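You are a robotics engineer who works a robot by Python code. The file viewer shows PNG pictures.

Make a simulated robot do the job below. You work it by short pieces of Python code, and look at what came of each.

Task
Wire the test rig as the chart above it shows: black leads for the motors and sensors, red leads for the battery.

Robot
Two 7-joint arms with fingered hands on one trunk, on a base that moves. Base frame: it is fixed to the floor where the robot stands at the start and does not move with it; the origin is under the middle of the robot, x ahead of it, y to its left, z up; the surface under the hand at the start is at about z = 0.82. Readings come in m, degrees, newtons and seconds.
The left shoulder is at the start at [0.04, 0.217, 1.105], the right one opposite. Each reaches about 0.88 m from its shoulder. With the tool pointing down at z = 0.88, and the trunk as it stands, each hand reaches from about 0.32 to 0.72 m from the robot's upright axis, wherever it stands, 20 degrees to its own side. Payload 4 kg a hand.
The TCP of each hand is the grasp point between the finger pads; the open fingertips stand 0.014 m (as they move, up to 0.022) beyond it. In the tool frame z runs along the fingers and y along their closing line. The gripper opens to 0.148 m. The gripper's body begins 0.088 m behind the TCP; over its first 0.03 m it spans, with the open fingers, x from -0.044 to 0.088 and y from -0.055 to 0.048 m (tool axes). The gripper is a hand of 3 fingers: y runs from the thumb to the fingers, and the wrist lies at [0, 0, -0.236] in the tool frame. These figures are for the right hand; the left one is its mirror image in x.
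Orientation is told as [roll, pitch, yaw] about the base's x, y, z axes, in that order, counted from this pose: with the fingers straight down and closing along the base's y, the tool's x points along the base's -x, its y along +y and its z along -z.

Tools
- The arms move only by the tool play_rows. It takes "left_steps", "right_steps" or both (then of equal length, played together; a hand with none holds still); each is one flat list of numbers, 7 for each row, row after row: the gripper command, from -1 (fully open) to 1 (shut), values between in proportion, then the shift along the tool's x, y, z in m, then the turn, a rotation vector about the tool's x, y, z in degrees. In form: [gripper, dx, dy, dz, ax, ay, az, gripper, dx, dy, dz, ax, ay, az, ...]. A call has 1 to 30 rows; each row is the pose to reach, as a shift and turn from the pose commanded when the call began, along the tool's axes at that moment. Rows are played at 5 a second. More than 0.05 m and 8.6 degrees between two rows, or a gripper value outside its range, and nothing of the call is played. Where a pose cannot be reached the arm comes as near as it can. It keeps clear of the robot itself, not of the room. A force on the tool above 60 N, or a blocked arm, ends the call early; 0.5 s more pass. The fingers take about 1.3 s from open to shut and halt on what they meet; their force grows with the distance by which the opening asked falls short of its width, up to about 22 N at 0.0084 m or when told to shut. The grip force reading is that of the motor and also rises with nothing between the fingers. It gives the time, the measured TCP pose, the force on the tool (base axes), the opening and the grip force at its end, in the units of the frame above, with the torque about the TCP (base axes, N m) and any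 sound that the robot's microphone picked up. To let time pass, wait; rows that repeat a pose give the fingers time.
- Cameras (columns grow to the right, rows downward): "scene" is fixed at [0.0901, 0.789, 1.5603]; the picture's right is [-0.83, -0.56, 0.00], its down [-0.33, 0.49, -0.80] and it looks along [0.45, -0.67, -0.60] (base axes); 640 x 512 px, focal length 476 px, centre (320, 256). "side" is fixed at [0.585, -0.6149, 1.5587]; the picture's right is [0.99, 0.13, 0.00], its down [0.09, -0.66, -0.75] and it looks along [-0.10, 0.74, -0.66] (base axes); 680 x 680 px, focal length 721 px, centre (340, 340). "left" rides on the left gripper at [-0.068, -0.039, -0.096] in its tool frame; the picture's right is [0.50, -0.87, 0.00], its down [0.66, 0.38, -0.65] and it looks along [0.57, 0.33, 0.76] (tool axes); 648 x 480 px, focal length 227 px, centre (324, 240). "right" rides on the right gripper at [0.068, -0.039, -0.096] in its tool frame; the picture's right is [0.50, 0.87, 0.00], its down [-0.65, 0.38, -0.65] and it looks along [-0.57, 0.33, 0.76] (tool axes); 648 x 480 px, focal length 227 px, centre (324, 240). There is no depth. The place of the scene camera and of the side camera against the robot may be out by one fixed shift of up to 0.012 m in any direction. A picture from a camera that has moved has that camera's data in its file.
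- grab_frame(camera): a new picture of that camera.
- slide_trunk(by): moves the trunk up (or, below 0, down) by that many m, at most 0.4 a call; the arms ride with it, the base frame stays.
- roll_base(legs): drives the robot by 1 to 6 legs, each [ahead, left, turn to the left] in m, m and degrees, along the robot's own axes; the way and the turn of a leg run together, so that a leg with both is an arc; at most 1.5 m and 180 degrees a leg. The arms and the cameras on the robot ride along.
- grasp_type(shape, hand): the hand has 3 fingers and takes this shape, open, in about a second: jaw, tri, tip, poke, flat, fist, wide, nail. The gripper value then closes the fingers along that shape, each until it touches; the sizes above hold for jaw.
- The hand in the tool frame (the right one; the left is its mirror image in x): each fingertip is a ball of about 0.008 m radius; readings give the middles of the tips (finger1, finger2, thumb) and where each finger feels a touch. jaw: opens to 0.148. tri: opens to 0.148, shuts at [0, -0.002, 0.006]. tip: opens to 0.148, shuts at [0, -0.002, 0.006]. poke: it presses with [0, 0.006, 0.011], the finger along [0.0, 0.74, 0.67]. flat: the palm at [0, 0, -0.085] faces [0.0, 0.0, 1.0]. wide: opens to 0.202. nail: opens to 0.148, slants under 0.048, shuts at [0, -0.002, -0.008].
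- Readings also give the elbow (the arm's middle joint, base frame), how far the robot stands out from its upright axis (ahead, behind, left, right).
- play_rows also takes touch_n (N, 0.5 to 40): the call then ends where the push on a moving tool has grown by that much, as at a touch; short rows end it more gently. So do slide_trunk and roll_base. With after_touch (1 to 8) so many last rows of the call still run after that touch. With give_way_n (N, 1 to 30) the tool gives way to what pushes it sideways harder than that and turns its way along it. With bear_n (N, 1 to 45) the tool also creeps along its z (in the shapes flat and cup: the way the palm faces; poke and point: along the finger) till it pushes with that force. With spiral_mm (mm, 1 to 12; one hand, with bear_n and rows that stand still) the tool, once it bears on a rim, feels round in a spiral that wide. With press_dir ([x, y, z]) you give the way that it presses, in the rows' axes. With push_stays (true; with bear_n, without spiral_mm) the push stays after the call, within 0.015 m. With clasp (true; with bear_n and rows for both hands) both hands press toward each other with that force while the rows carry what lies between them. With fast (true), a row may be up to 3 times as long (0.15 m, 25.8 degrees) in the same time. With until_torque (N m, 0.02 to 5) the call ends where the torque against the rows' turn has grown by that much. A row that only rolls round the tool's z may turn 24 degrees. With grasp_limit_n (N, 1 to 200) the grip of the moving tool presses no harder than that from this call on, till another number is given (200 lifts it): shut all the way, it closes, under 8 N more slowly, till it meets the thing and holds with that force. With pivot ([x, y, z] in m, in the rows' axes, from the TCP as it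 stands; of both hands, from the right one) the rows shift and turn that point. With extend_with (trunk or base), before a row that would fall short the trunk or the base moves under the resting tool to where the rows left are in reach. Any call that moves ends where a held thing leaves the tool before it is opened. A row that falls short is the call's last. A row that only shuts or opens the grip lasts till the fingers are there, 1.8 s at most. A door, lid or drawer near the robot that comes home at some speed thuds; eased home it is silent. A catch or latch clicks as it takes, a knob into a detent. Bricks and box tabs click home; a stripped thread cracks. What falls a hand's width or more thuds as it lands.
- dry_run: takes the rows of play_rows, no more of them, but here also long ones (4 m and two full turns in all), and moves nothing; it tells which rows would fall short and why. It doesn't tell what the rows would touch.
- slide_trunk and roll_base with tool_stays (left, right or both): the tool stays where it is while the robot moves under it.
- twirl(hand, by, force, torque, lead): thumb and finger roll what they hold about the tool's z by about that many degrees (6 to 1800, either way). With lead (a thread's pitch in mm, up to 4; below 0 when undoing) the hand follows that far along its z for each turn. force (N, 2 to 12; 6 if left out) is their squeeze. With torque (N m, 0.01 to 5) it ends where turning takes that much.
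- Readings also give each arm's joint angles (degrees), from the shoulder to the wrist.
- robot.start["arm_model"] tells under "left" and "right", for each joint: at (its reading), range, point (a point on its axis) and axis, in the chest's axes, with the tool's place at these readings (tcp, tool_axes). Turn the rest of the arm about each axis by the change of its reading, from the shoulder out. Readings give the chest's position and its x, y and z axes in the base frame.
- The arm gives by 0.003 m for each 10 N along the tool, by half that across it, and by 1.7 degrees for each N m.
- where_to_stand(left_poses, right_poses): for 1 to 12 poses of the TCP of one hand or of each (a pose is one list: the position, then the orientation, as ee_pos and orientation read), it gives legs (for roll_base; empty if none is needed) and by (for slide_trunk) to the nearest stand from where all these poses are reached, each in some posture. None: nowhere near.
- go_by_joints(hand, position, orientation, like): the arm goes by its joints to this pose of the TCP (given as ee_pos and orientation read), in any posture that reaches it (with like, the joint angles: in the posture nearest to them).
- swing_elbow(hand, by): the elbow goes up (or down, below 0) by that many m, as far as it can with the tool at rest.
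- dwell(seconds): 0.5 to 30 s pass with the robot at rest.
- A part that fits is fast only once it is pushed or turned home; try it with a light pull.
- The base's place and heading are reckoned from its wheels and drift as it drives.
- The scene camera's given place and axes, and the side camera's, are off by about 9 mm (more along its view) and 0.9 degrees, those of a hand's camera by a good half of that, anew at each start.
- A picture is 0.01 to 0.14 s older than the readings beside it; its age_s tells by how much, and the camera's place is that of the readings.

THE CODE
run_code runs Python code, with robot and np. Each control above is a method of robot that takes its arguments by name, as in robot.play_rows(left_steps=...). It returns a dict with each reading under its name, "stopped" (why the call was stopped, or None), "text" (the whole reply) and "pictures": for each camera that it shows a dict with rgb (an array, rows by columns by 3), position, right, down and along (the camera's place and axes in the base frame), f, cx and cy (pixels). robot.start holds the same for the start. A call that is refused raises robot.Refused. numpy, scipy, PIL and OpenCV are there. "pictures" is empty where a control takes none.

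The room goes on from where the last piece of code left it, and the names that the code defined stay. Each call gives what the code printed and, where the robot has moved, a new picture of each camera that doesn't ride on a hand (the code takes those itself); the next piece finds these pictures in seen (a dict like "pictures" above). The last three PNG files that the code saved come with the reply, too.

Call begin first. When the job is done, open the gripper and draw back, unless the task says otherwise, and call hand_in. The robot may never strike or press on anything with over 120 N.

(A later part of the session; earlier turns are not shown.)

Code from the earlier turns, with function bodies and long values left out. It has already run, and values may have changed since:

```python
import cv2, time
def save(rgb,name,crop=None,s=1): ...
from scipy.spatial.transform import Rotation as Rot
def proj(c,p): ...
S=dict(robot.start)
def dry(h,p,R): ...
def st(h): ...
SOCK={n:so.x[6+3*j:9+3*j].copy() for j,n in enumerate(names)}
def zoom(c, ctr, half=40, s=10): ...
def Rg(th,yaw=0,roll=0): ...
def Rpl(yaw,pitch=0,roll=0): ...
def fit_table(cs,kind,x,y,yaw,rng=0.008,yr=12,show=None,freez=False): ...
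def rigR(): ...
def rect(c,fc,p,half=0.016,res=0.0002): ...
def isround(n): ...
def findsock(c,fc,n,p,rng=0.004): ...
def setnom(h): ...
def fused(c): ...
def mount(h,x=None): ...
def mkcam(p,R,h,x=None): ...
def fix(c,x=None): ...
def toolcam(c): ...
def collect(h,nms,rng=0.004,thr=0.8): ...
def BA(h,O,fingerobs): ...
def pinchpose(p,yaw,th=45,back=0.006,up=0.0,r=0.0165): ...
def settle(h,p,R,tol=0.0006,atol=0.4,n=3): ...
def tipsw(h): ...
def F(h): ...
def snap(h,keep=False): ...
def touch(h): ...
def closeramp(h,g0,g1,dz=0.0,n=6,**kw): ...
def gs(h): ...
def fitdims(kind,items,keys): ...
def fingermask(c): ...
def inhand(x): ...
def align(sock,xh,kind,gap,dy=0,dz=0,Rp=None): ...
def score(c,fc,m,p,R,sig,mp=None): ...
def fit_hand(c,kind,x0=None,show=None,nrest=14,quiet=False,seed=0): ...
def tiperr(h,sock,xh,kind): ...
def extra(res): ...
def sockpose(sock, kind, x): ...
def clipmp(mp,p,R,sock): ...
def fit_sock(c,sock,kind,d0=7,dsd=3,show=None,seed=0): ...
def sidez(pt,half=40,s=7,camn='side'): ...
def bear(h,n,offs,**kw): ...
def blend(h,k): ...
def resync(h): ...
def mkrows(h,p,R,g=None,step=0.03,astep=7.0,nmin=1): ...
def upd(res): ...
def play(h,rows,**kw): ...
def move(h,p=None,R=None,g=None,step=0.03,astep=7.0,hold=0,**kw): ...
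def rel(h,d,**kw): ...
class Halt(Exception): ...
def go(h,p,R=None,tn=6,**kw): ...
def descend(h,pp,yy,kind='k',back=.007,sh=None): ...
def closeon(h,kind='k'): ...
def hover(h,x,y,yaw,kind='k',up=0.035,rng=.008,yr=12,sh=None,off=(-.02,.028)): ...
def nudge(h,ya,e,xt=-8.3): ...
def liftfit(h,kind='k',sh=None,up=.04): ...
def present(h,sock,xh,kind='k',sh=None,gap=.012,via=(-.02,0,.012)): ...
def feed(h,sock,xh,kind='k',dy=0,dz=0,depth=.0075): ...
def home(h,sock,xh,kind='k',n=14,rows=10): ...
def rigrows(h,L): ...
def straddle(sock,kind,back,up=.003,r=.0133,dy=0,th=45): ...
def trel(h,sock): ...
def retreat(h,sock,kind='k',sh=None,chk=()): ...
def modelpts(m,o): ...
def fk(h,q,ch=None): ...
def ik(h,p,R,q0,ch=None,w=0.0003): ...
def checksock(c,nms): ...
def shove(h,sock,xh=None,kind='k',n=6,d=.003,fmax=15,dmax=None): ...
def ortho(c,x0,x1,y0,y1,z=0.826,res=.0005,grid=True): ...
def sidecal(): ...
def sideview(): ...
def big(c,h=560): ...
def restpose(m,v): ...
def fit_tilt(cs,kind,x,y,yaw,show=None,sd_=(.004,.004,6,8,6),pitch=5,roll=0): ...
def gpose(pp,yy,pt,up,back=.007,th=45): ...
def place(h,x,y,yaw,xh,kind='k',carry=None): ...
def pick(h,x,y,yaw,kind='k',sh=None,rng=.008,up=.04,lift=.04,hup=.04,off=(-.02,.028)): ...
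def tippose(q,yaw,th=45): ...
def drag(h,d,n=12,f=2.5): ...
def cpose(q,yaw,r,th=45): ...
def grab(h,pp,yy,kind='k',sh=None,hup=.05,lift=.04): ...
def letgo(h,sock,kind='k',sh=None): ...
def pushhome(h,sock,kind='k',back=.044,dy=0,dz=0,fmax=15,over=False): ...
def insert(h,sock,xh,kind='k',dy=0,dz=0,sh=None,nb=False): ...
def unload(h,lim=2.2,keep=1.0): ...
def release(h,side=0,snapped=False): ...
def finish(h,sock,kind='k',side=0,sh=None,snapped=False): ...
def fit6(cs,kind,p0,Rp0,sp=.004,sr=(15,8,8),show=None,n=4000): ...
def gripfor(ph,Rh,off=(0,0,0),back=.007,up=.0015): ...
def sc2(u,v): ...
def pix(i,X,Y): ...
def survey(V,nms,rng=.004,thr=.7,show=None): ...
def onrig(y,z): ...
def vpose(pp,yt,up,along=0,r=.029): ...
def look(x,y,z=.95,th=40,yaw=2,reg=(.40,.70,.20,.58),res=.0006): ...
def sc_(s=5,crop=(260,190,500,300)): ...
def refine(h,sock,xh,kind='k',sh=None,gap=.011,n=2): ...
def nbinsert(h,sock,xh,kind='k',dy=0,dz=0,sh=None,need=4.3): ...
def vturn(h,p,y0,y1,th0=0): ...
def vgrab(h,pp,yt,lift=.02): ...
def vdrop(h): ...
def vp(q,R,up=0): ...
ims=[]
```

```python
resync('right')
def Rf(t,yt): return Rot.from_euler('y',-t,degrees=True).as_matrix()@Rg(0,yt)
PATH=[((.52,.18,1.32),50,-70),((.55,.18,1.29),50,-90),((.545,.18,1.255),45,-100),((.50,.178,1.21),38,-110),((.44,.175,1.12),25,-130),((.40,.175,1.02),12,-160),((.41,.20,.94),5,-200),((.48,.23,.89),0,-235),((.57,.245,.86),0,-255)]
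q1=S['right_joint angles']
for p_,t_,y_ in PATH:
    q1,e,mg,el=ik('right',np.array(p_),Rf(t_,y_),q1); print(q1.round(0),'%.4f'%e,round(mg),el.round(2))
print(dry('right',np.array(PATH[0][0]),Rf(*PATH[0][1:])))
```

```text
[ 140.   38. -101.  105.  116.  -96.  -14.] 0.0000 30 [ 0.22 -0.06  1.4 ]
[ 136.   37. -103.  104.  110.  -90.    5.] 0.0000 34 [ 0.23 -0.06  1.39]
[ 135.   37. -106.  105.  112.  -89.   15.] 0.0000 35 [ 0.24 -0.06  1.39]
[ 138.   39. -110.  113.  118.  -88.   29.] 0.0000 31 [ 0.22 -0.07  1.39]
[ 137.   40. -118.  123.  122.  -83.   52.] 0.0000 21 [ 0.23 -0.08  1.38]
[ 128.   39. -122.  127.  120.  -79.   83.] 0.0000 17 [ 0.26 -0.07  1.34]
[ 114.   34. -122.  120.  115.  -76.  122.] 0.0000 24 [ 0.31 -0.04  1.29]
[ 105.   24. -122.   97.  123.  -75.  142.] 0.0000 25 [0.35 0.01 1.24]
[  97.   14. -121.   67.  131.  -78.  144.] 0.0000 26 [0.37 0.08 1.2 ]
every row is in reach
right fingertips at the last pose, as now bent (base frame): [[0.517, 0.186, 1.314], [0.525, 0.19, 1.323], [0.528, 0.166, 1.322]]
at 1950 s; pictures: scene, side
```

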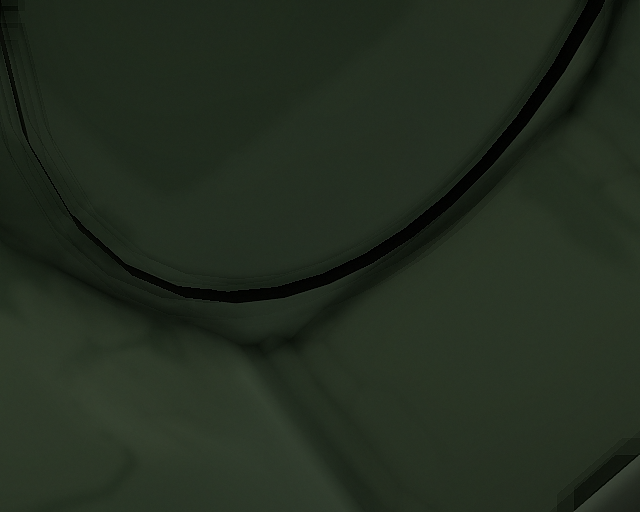

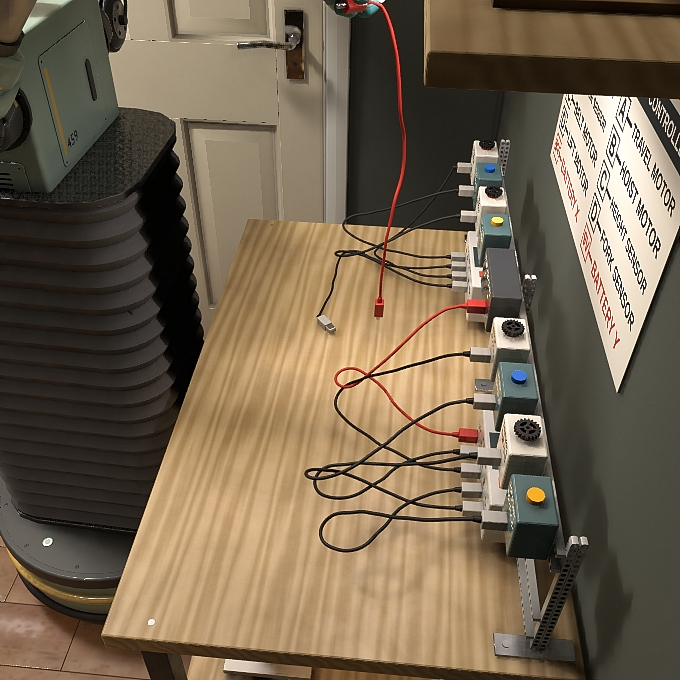

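```python
ims=[]
for p_,t_,y_ in [((.52,.19,1.33),50,-70),((.55,.205,1.31),52,-125),((.58,.215,1.285),52,-175)]:
    go('right',np.array(p_),Rf(t_,y_),tn=3,step=.012,astep=6,hold=3); print(F('right'),S['right_width'],S['right_joint angles'])
upd(robot.dwell(seconds=2)); ims.append(sc_(3,(260,200,500,420)))
for p_,t_,y_ in [((.575,.215,1.245),48,-180),((.53,.21,1.205),40,-185)]:
    go('right',np.array(p_),Rf(t_,y_),tn=3,step=.008,hold=2); print(F('right'),S['right_width'],S['right_joint angles']); ims.append(sc_(3,(260,200,500,420)))
save(np.hstack(ims),'c.png',s=.85)
```

```text
[-0.4 -0.5 -0.5] 0.0192 [142.0, 35.5, -101.4, 103.0, 118.0, -94.7, -14.2]
[-0.9  0.7  0.2] 0.0192 [142.5, 32.2, -109.1, 102.3, 110.6, -84.6, 40.1]
[ 0.2 -0.1 -0.9] 0.0192 [142.0, 28.4, -116.1, 99.7, 106.4, -75.5, 88.6]
[-0.1  0.1 -0.4] 0.0192 [140.0, 28.7, -117.7, 102.0, 106.6, -74.5, 94.6]
[ 0.6 -0.3 -0.1] 0.0187 [141.8, 30.2, -119.8, 108.8, 113.9, -75.8, 101.7]
at 1967 s; pictures: scene, side, c.png
```

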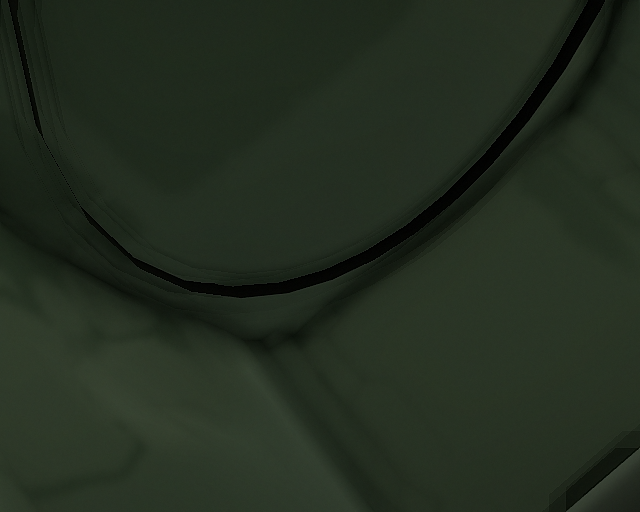

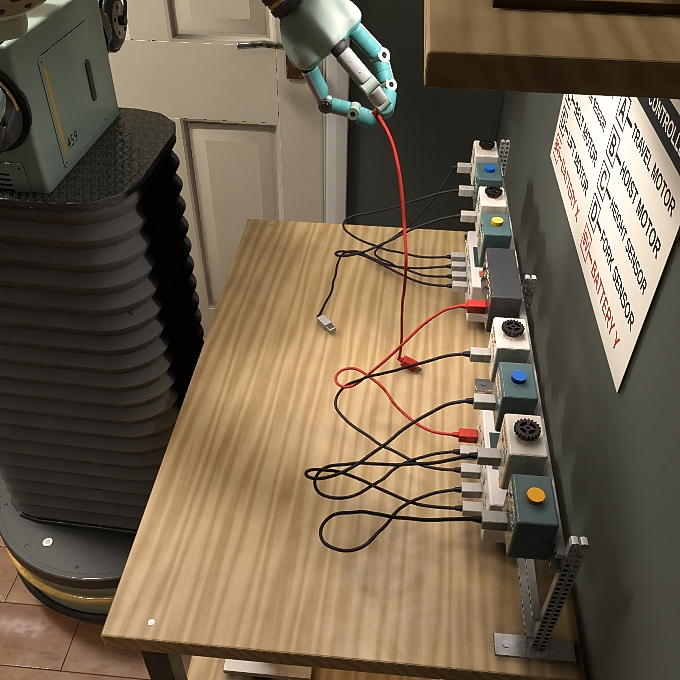

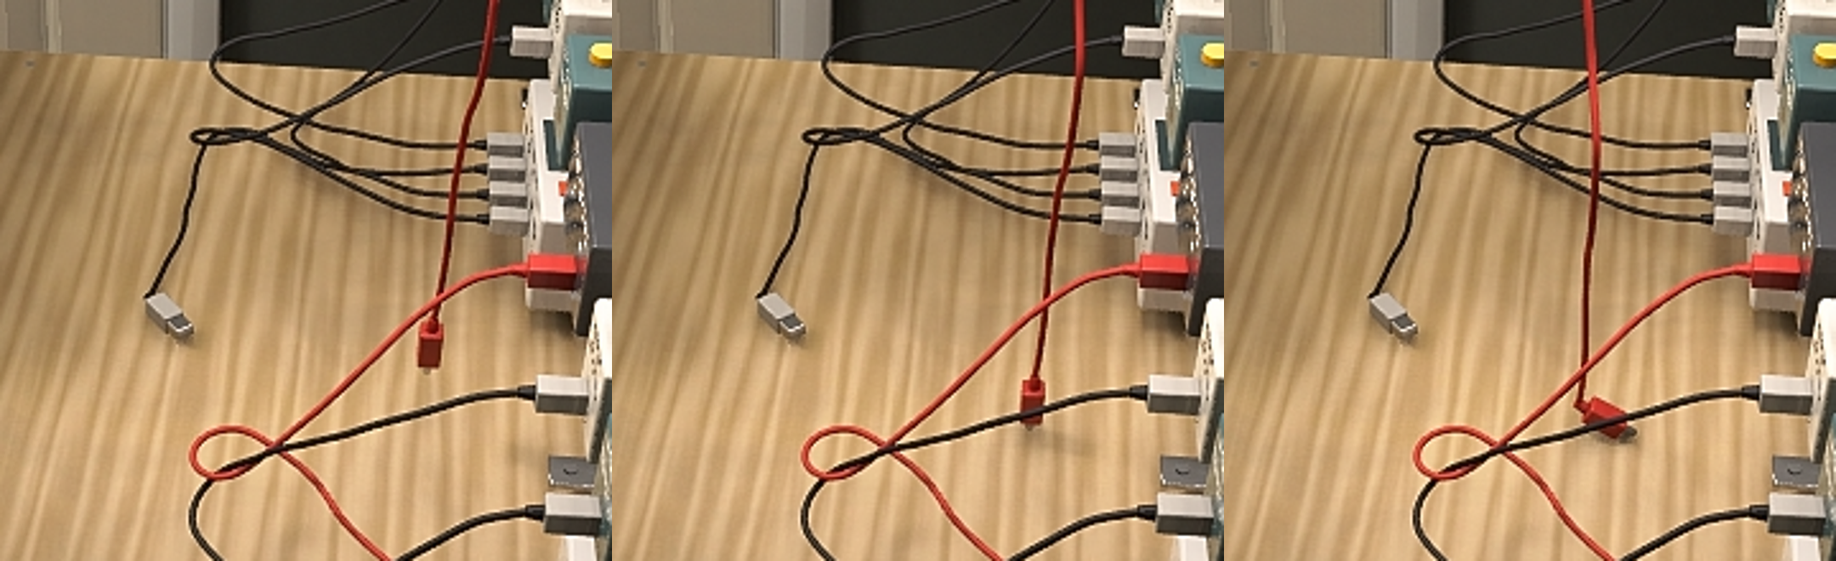

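```python
ims=[]
for p_,t_,y_ in [((.44,.235,1.16),28,-185),((.385,.235,1.07),15,-185),((.385,.23,.97),5,-200),((.43,.235,.91),0,-225),((.50,.245,.88),0,-245),((.575,.255,.865),0,-258)]:
    go('right',np.array(p_),Rf(t_,y_),tn=3,step=.012,hold=1); print(F('right'),S['right_width'],S['right_joint angles']); ims.append(sc_(2,(220,200,500,420)))
save(np.vstack([np.hstack(ims[:3]),np.hstack(ims[3:])]),'a.png'); c=snap('right'); save(big(c),'b.png',s=.7)
```

```text
[ 0.   0.7 -0.3] 0.0187 [145.5, 28.0, -120.2, 119.3, 126.0, -76.5, 108.1]
[-0.6  0.6 -0.6] 0.0187 [138.8, 27.6, -122.8, 127.6, 126.2, -71.6, 111.8]
[ 0.4  0.3 -0.6] 0.0187 [126.4, 24.7, -129.9, 124.2, 119.7, -63.9, 122.5]
[ 0.1 -0.3  0.6] 0.0187 [113.9, 23.6, -128.3, 110.1, 121.5, -66.8, 138.3]
[0.  0.4 0.2] 0.0186 [108.1, 17.3, -130.1, 91.1, 127.9, -66.5, 144.3]
[0.  0.1 0.3] 0.0186 [100.2, 10.8, -126.8, 66.2, 136.3, -74.7, 144.8]
at 1994 s; pictures: scene, side, a.png, b.png
```

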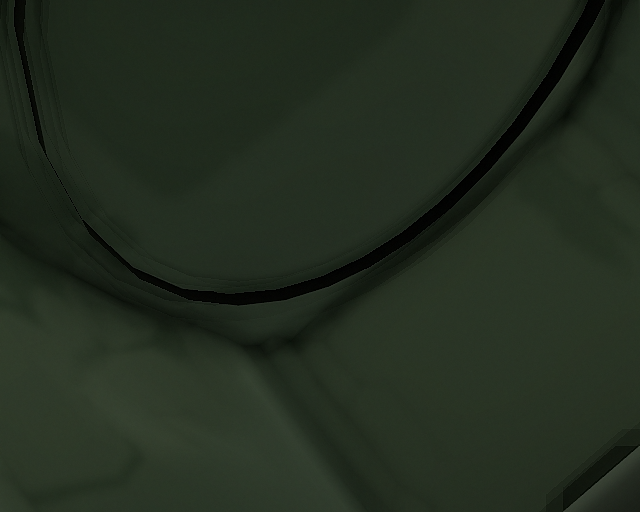

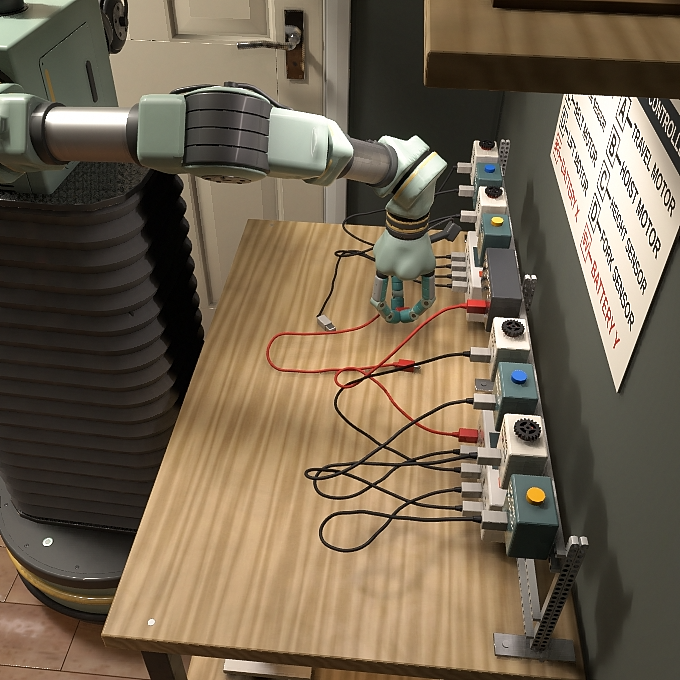

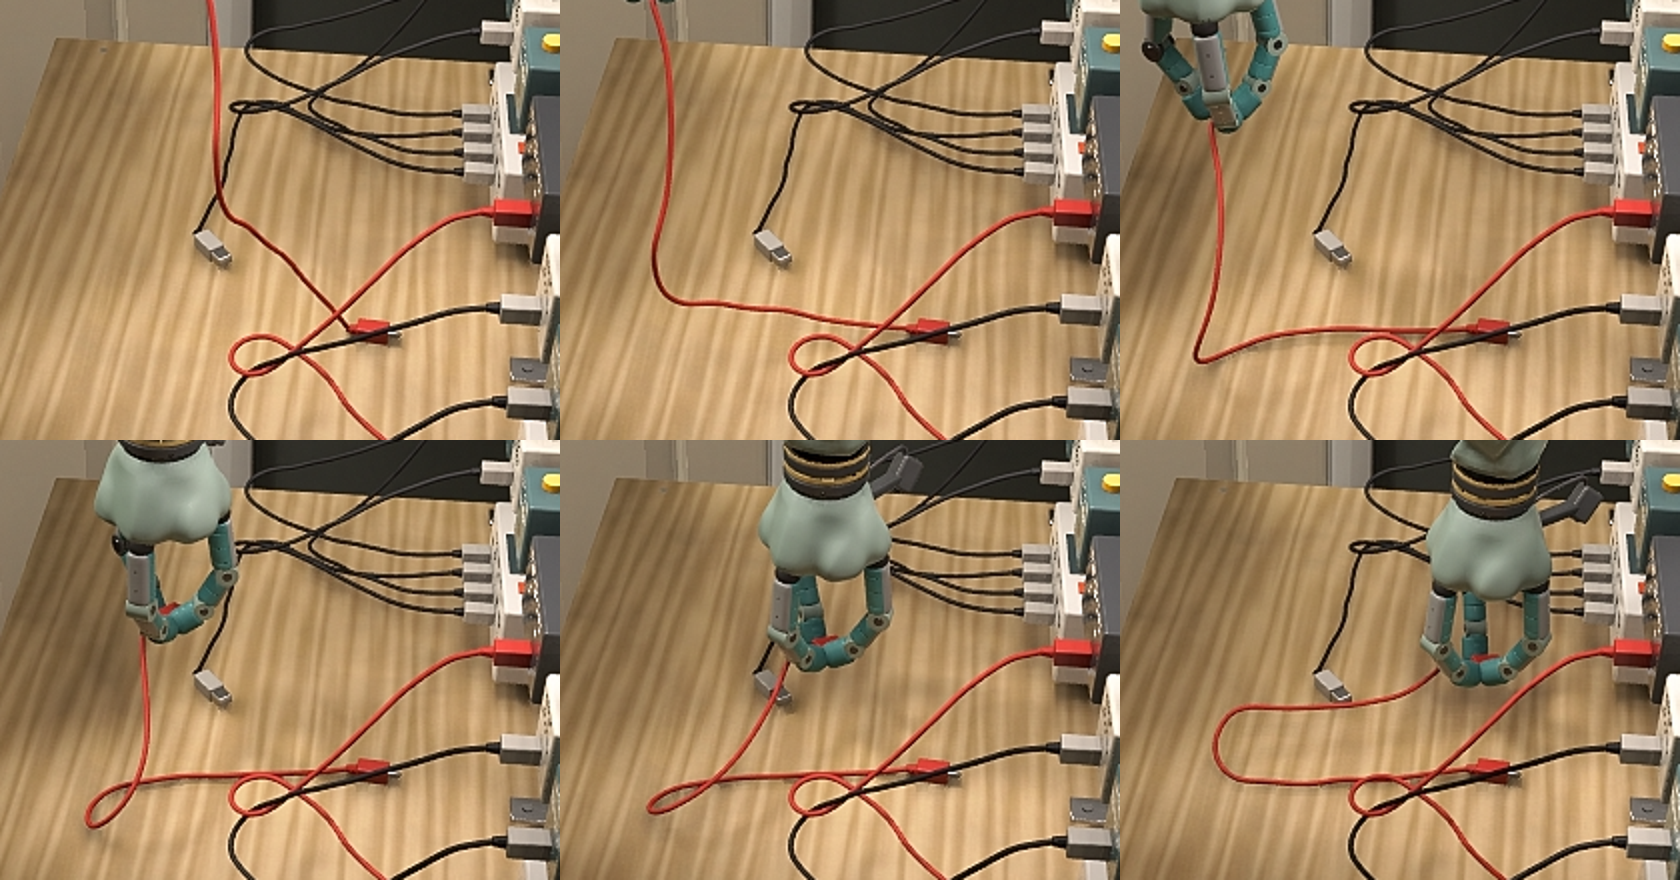

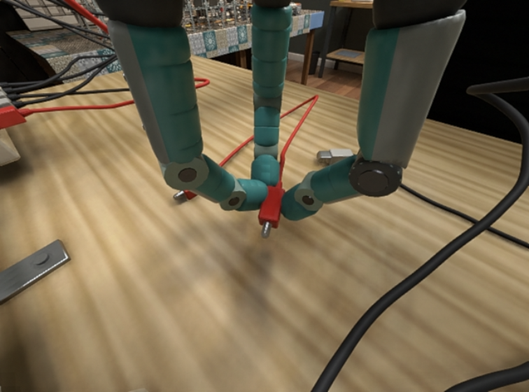

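```python
go('right',np.array([.57,.245,.86]),tn=3,step=.01)
vdrop('right')
go('right',np.array([.52,.235,.94]),tn=4)
vturn('right',[.50,.23,.97],-258,-5)
im=look(.55,.26,.95,th=40,yaw=2,reg=(.38,.66,.10,.42),res=.00056); save(im,'c.png'); st('right')
```

```text
w 0.0305 ff 0.1 F [-0.1 -0.1 -0.1] tips [[0.0202, 0.0123, 0.0059], [-0.0193, 0.0115, 0.0051], [-0.0008, -0.024, 0.0058]] []
right p [np.float64(0.5498053074041453), np.float64(0.2604293223711069), np.float64(0.9516387421484631)] o [np.float64(-39.90507347992379), np.float64(0.13525759855927488), np.float64(91.64402261368367)] F [0.3, -0.4, -0.9] w 0.026 ff 0.0 q [64.3, 25.5, -62.9, 115.5, 78.6, -125.7, -68.5] el [0.3255, 0.0056, 1.0343]
at 2020 s; pictures: scene, side, c.png
```

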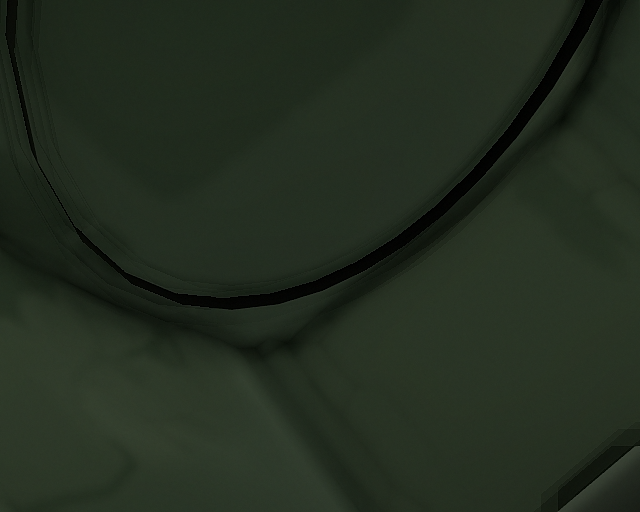

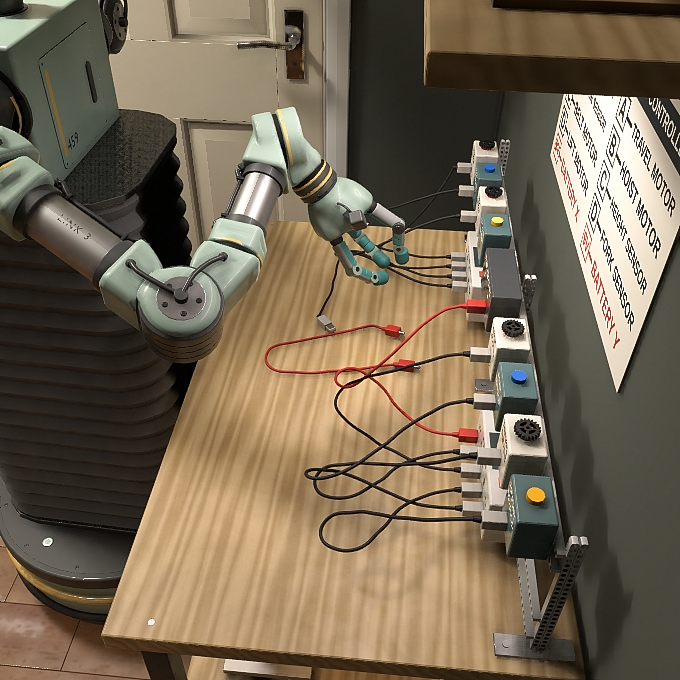

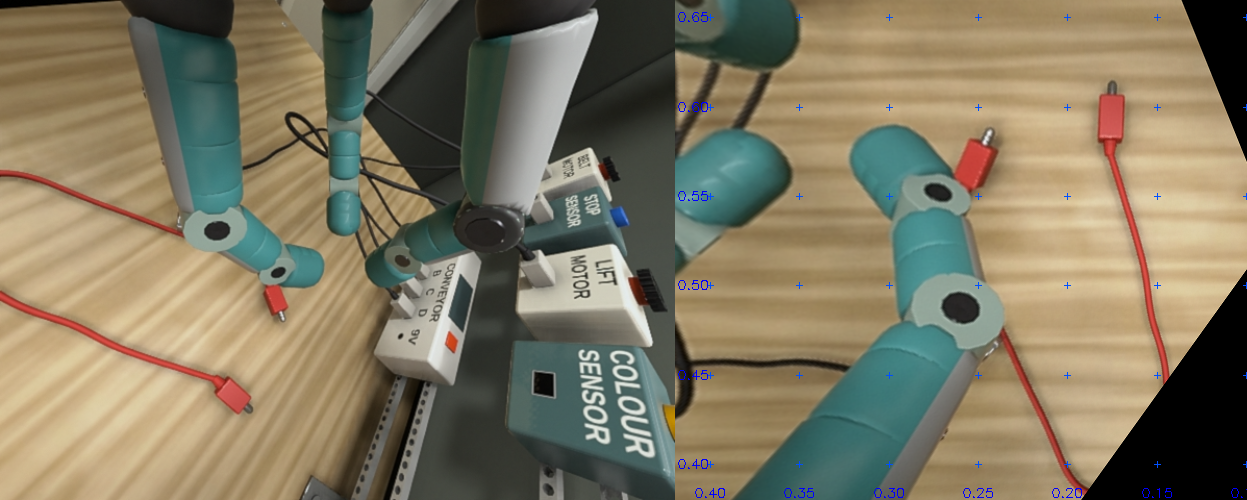

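```python
upd(robot.swing_elbow(hand='right',by=.11)); resync('right'); st('right')
sh=[]; xh=pick('right',.567,.250,-22,kind='r',sh=sh,rng=.006)
go('right',np.array([.60,.28,.885]),Rg(42,0),tn=4,step=.012)
xh=present('right','c9',xh,kind='r',sh=sh,via=(-.012,-.008,.005)); print(F('right'))
xh,off=refine('right','c9',xh,kind='r',n=1)
save(np.hstack(sh),'a.png',s=.7)
```

```text
right p [0.5495, 0.2601, 0.952] o [-39.9, 0.1, 91.6] F [-0.3, -0.3, 0.0] w 0.026 ff 0.1 q [84.5, 29.8, -89.7, 115.5, 77.1, -103.7, -62.3] el [0.3416, -0.0206, 1.1362]
plug [0.5692 0.2509 0.826 ] yaw -24.9 score 0.70
plug [0.5691 0.2522 0.826 ] yaw -20.9 score 0.60
finger z [0.0085 0.0083] mid rel plug [-7.7  0.6  2.4] F [-0.6  0.   2.8] ['right_touch: [[0.0136, 0.0132, 0.0149], [-0.0139, 0.0126, 0.0147], -]']
w 0.021 ff 22.2 F [0.3 0.5 0.4] tips [[0.0123, 0.0039, 0.0025], [-0.0119, 0.0047, 0.0022], [-0.0006, -0.0108, 0.0026]] ['right_touch: [[0.0075, 0.004, 0.0033], [-0.0072, 0.0045, 0.002], [-0.0012, -0.0101, 0.0101]]']
inhand [ 4.7  0.4 -7.9  0.8 -3.2  0.4] sd [0.1 0.1 0.2 0.1 0.8 0.5] sc 0.44 pin [-0.9  0.1 -3.9]
inhand [ 4.6  0.8 -8.5 -0.3 -1.3 -0.4] sd [0.  0.1 0.1 0.1 0.1 0.1] sc 0.41 pin [-0.1  0.3 -3.2]
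sock seen [-0.1  1.6  0.8] 0.93 tip [-12.3   1.1   0. ] q [79.0, 19.3, -93.6, 88.9, 62.6, -84.0, -77.4]
[-0.2  0.2 -0.6]
inhand [ 4.6  0.5 -7.9 -0.3 -1.6 -0.2] sd [0.1 0.1 0.3 0.8 0.2 0.2] sc 0.39 pin [-0.1  0.3 -3.2]
seen [-0.  -0.6  0.6] 0.92 tip [-10.5  -0.7   0.9]
at 2044 s; pictures: scene, side, a.png
```

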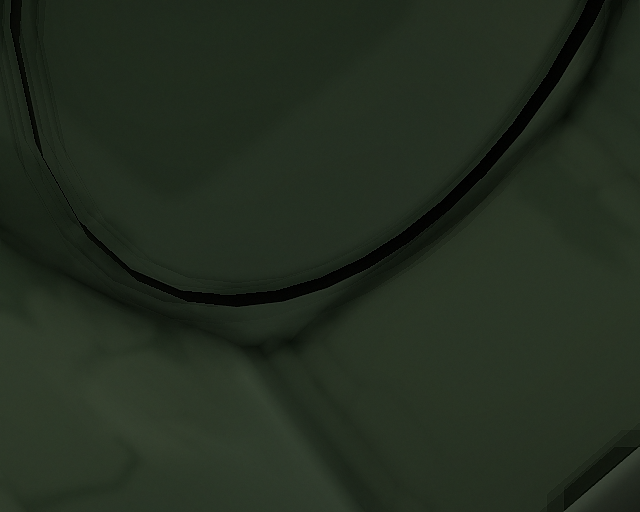

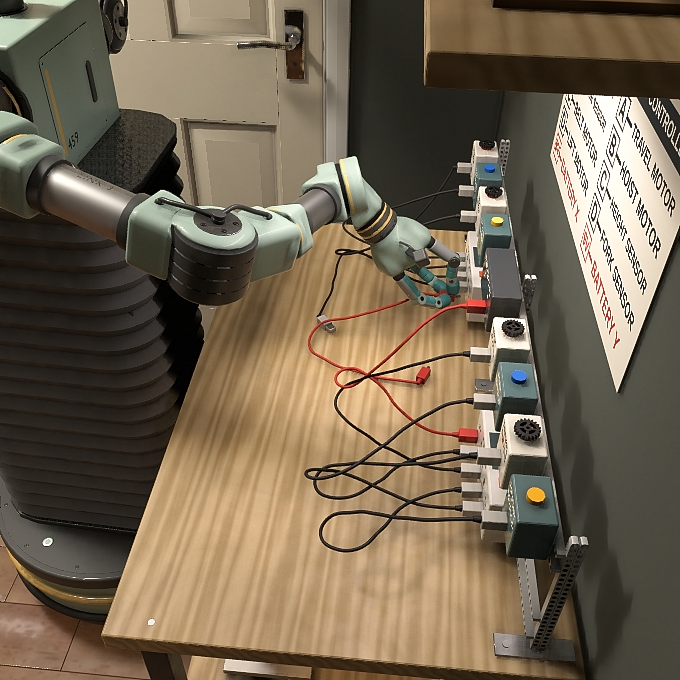

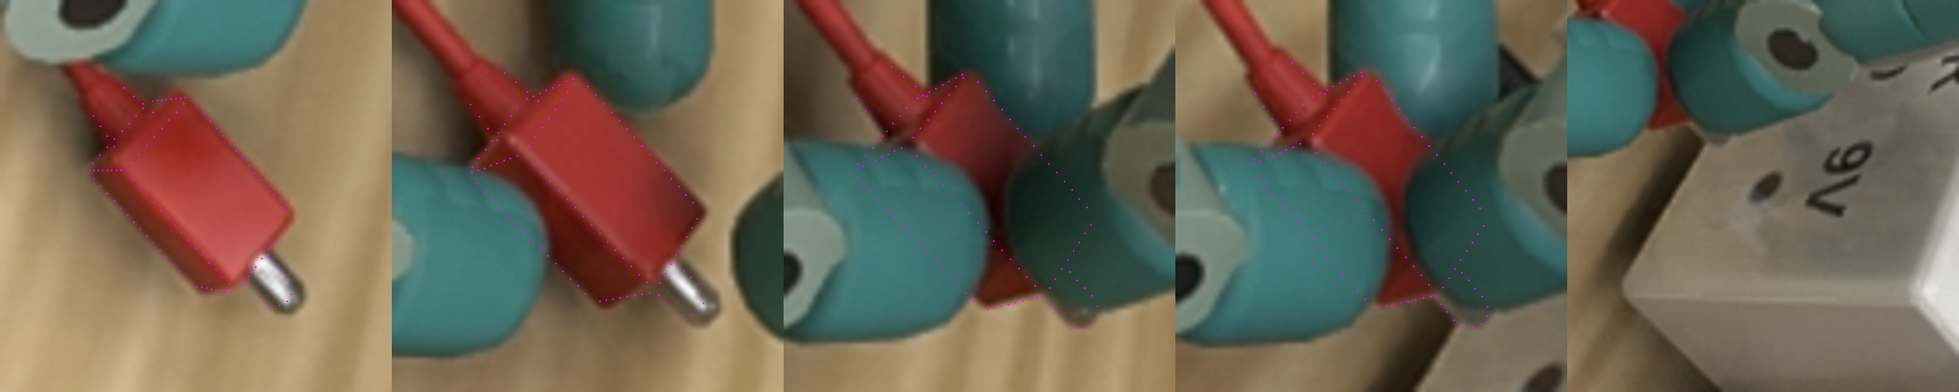

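```python
xh2=xh.copy(); xh2[3]-=15
p,R=align('c9',xh2,'r',.010); go('right',p,R,step=.005,astep=4,hold=3,tn=3)
sh=[]; c=snap('right'); xh=fit_hand(c,'r',xh,show=sh); xh2=xh.copy(); xh2[3]-=15
r_=findsock(c,fix(c),'c9',SOCK['c9']); print('seen',((r_[0]-SOCK['c9'])*1000).round(1),r_[1],'tip',tiperr('right','c9',xh,'r'),trel('right','c9').tolist()); gs('right')
save(np.hstack([big(c)]+sh),'b.png',s=.8)
```

```text
inhand [ 4.3  0.2 -7.6  0.8 -2.2  0.2] sd [0.  0.  0.1 0.1 0.1 0. ] sc 0.44 pin [ 0.1 -0.3 -3.5]
seen [ 0.  -0.8  0.6] 0.88511061668396 tip [-10.7  -0.6   1.1] [[-35.9, -14.4, 2.0], [-36.9, 9.5, 7.3], [-26.1, -4.2, 13.4]]
w 0.0196 ff 22.0 F [-0.5  0.4  0.2] tips [[0.0125, 0.0017, 0.0024], [-0.0119, 0.0031, 0.0027], [-0.0002, -0.0112, 0.0032]] ['right_touch: [[0.0073, 0.002, 0.0036], [-0.0071, 0.003, 0.0021], [-0.0006, -0.01, 0.0109]]']
at 2046 s; pictures: scene, side, b.png
```

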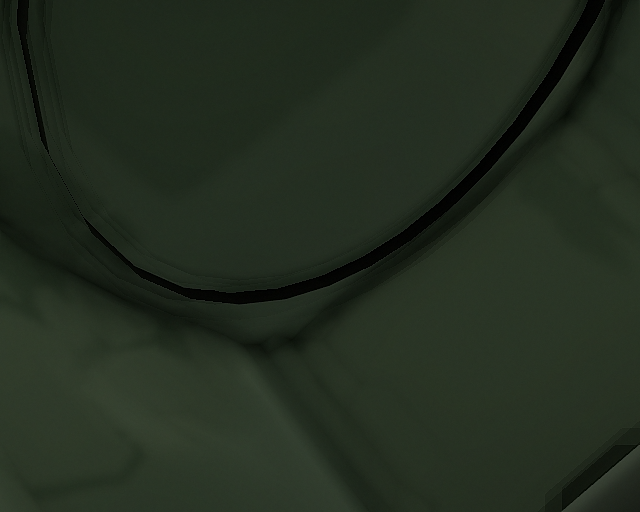

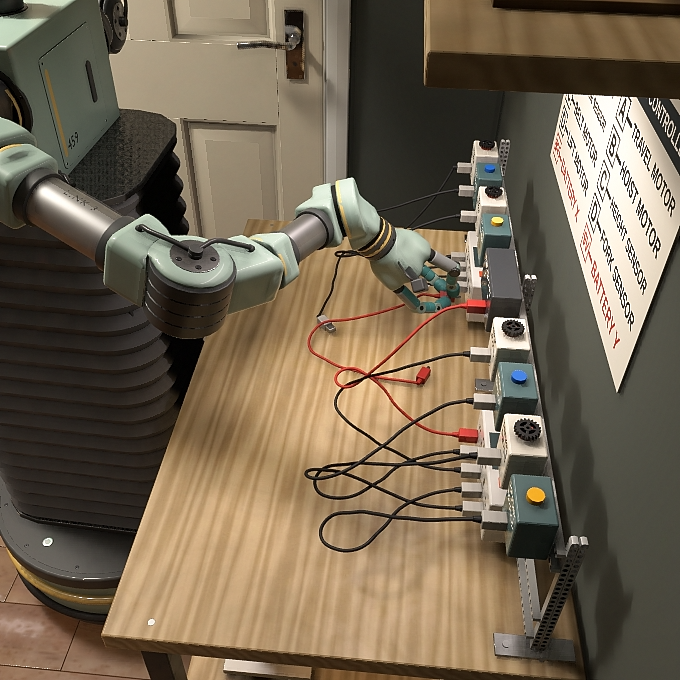

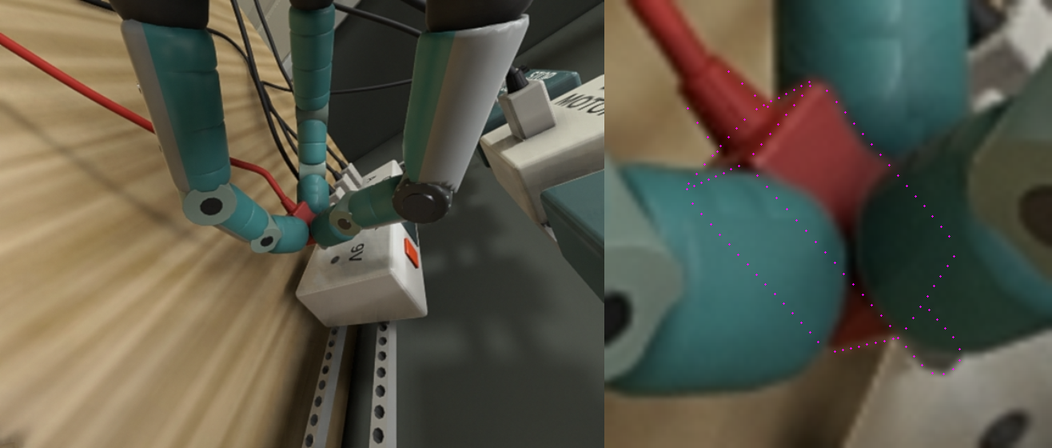

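```python
e=feed('right','c9',xh2,'r',dy=-.0003,dz=.0002,depth=.005)
ok=shove('right','c9',xh,'r',n=2,d=.002,fmax=6,dmax=5); gs('right'); print(trel('right','c9').tolist())
sh=[]; c=snap('right'); xh=fit_hand(c,'r',xh,show=sh); print(tiperr('right','c9',xh,'r'))
save(np.hstack([big(c)]+sh),'c.png',s=.8)
```

```text
fed [ 2.3 -0.2  2.3] F [-2.  -0.4  3.1] stop
  shove [ 2.6 -0.3  2.5] [-3.5 -1.9  4.5] 0.0177
  shove [ 5.2 -0.4  2. ] [-4.6 -2.3  5.3] 0.0179
w 0.0179 ff 22.2 F [-4.6 -2.3  5.3] tips [[0.0113, 0.0023, 0.0038], [-0.0118, 0.0042, 0.0028], [-0.0006, -0.0067, -0.0004]] ['right_touch: [[0.0072, 0.003, 0.0025], [-0.0064, 0.004, 0.0036], [0.0011, -0.0044, 0.0081]]']
[[-19.5, -12.3, 2.4], [-21.5, 10.2, 7.5], [-15.8, -3.1, 14.3]]
inhand [  4.2   1.  -10.4  -0.5   5.6   2.7] sd [0.1 0.1 0.1 0.6 0.4 0.3] sc 0.38 pin [ 0.   0.3 -4.6]
[ 4.1  3.3 -3.1]
at 2050 s; pictures: scene, side, c.png
```

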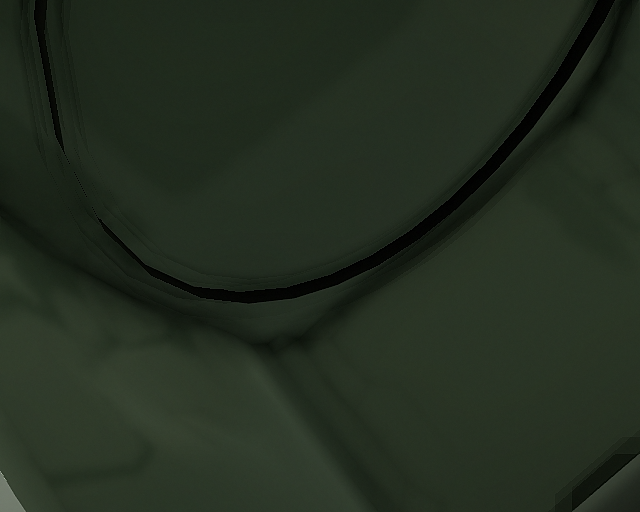

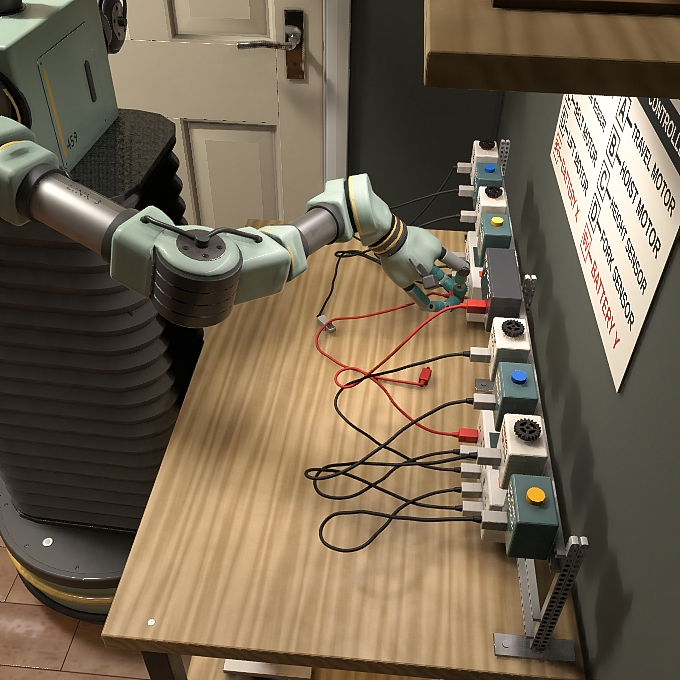

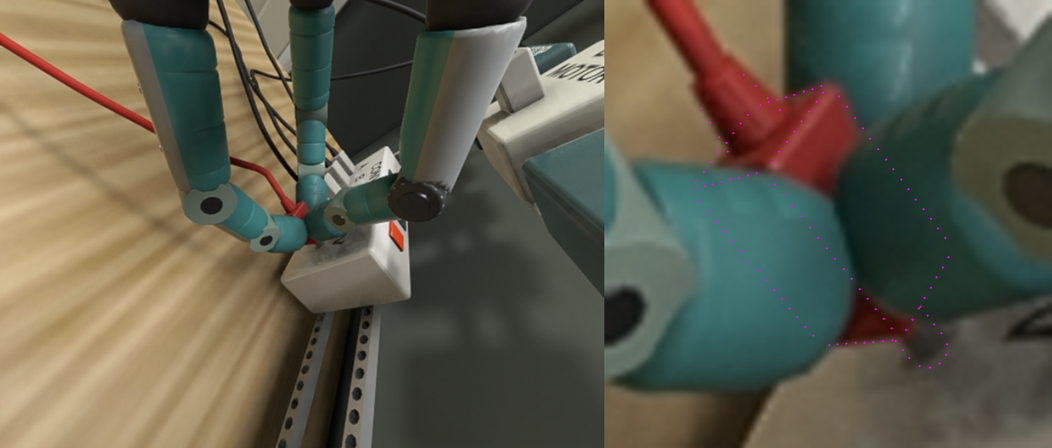

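```python
def zs(c,sock,half=24,s=20,gam=.6):
    fc=fix(c); z,_,fw=zoom(c,proj(fc,SOCK[sock]+rigR()@[-.005,0,0]),half,s); z=np.clip(255*(z/255.)**gam,0,255).astype(np.uint8).copy()
    for a_ in np.linspace(0,2*np.pi,16,endpoint=False):
        x_,y_=fw(*proj(fc,SOCK[sock]+rigR()@[0,.0028*np.cos(a_),.0028*np.sin(a_)])); cv2.circle(z,(int(x_),int(y_)),2,(0,255,0),-1)
    return z
save(zs(c,'c9'),'a.png')
```

```text
at 2050 s; pictures: a.png
```

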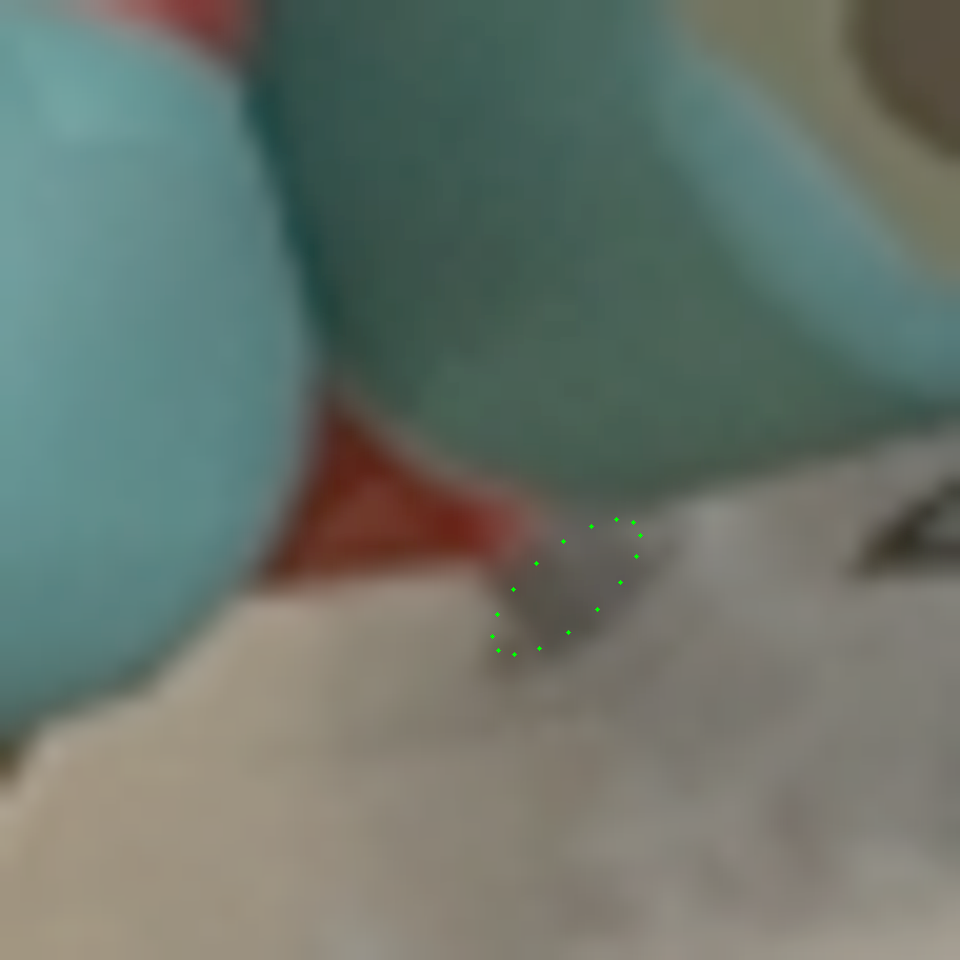

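```python
ok=shove('right','c9',None,'r',n=1,d=.002,fmax=8); gs('right')
c=snap('right'); z1=zs(c,'c9',s=12)
if not ok and F('right')[0]>-8: ok=shove('right','c9',None,'r',n=1,d=.002,fmax=8); gs('right')
c=snap('right'); save(np.hstack([z1,zs(c,'c9',s=12)]),'b.png'); print(ok)
```

```text
shove [-19.9  -0.8   5.2] [-7.3 -3.1  6.3] 0.0166
w 0.0166 ff 22.3 F [-7.3 -3.1  6.3] tips [[0.0113, 0.0023, 0.0038], [-0.0118, 0.0042, 0.0028], [-0.0002, -0.0059, 0.0008]] ['right_touch: [[0.0069, 0.0036, 0.0031], [-0.0062, 0.0036, 0.0031], [0.0006, -0.0045, 0.008]]']
  shove [-19.7   0.1   5.6] [-9.7 -3.3  5. ] 0.0164
w 0.0164 ff 22.3 F [-9.7 -3.3  5. ] tips [[0.0098, 0.0038, 0.003], [-0.0121, 0.0052, 0.0034], [-0.0002, -0.0059, 0.0008]] ['right_touch: [[0.0073, 0.0042, 0.0038], [-0.0065, 0.0042, 0.003], [0.0007, -0.0046, 0.0082]]']
False
at 2051 s; pictures: scene, side, b.png
```

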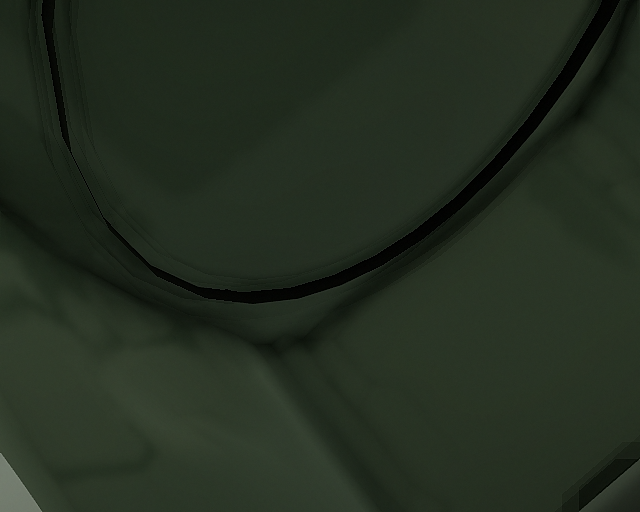

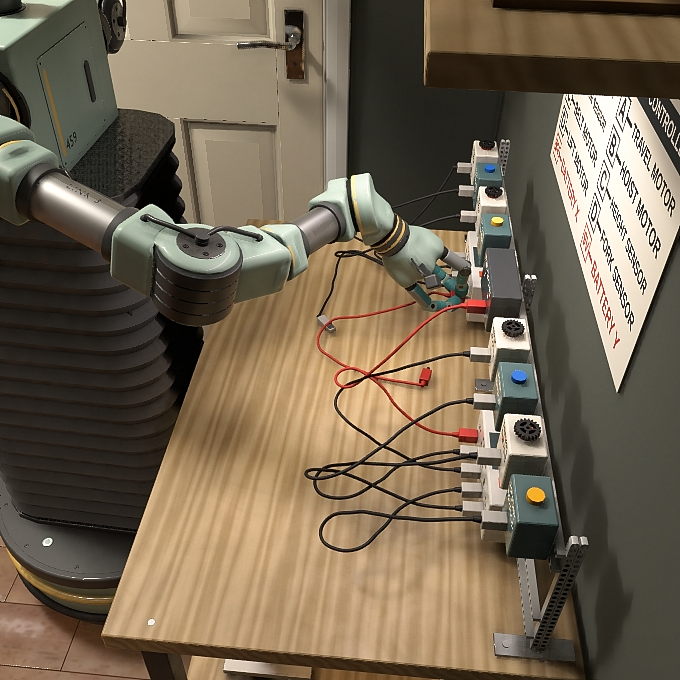

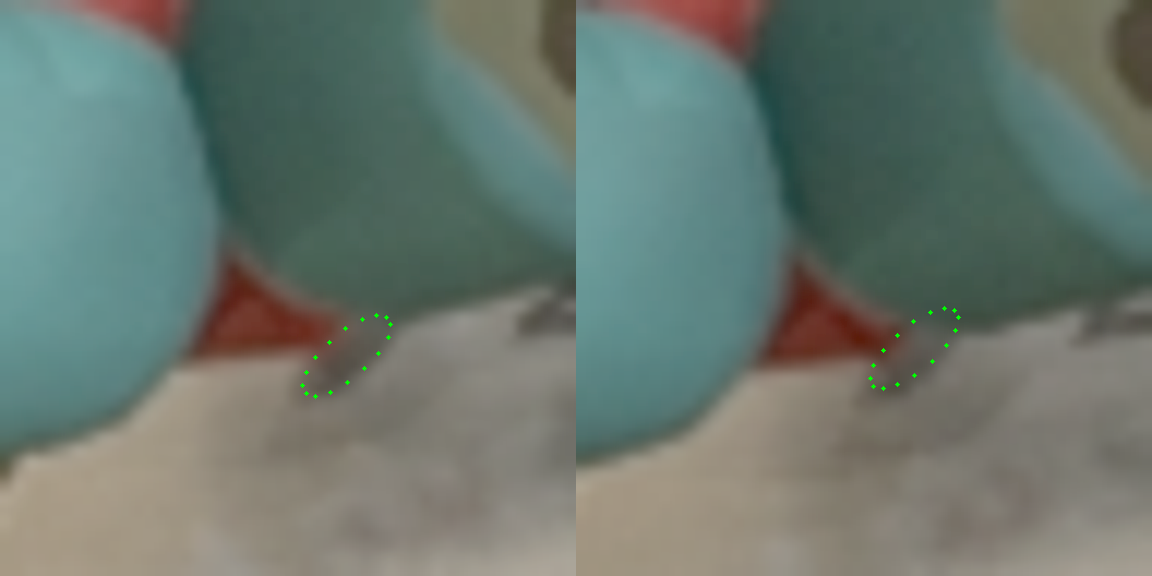

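```python
sh=[]
try:
    print(finish('right','c9',kind='r',side=-1,sh=sh,snapped=False))
finally:
    save(np.hstack([big(snap('right'))]+sh),'c.png',s=.8)
```

```text
unloaded F [-0.5  0.9 -0.8]
w 0.0219 ff 0.1 F [-0.5 -0.1  0.2] tips [[0.0139, 0.0047, 0.0041], [-0.0152, 0.0055, 0.0044], [0.0003, -0.0118, 0.0027]] []
insock c9 [ 6.6 -0.2 -0.7 12.3  0.4  0.6] sd [0.  0.  0.  0.1 0.1 0.1] sc 0.62
straddle [[-45.4, -11.2, 1.8], [-45.9, 9.0, 1.1], [-35.4, -1.1, 12.5]] [-7.4 -0.1  1.6]
  shove [-43.5   1.9   4.6] [-12.   -1.2   2.4] 0.0061
  shove [-41.4   1.    4.2] [-14.3  -0.9   3. ] 0.0074
>> heard: snap
  shove [-38.5   0.9   3.4] [-15.3  -1.    1.3] 0.0065
insock c9 [ 9.9  0.4 -0.1  9.5  2.5 -0.2] sd [0. 0. 0. 0. 0. 0.] sc 0.74
(True, array([ 9.8996,  0.4046, -0.0892,  9.4821,  2.4661, -0.2029]))
at 2072 s; pictures: scene, side, c.png
```

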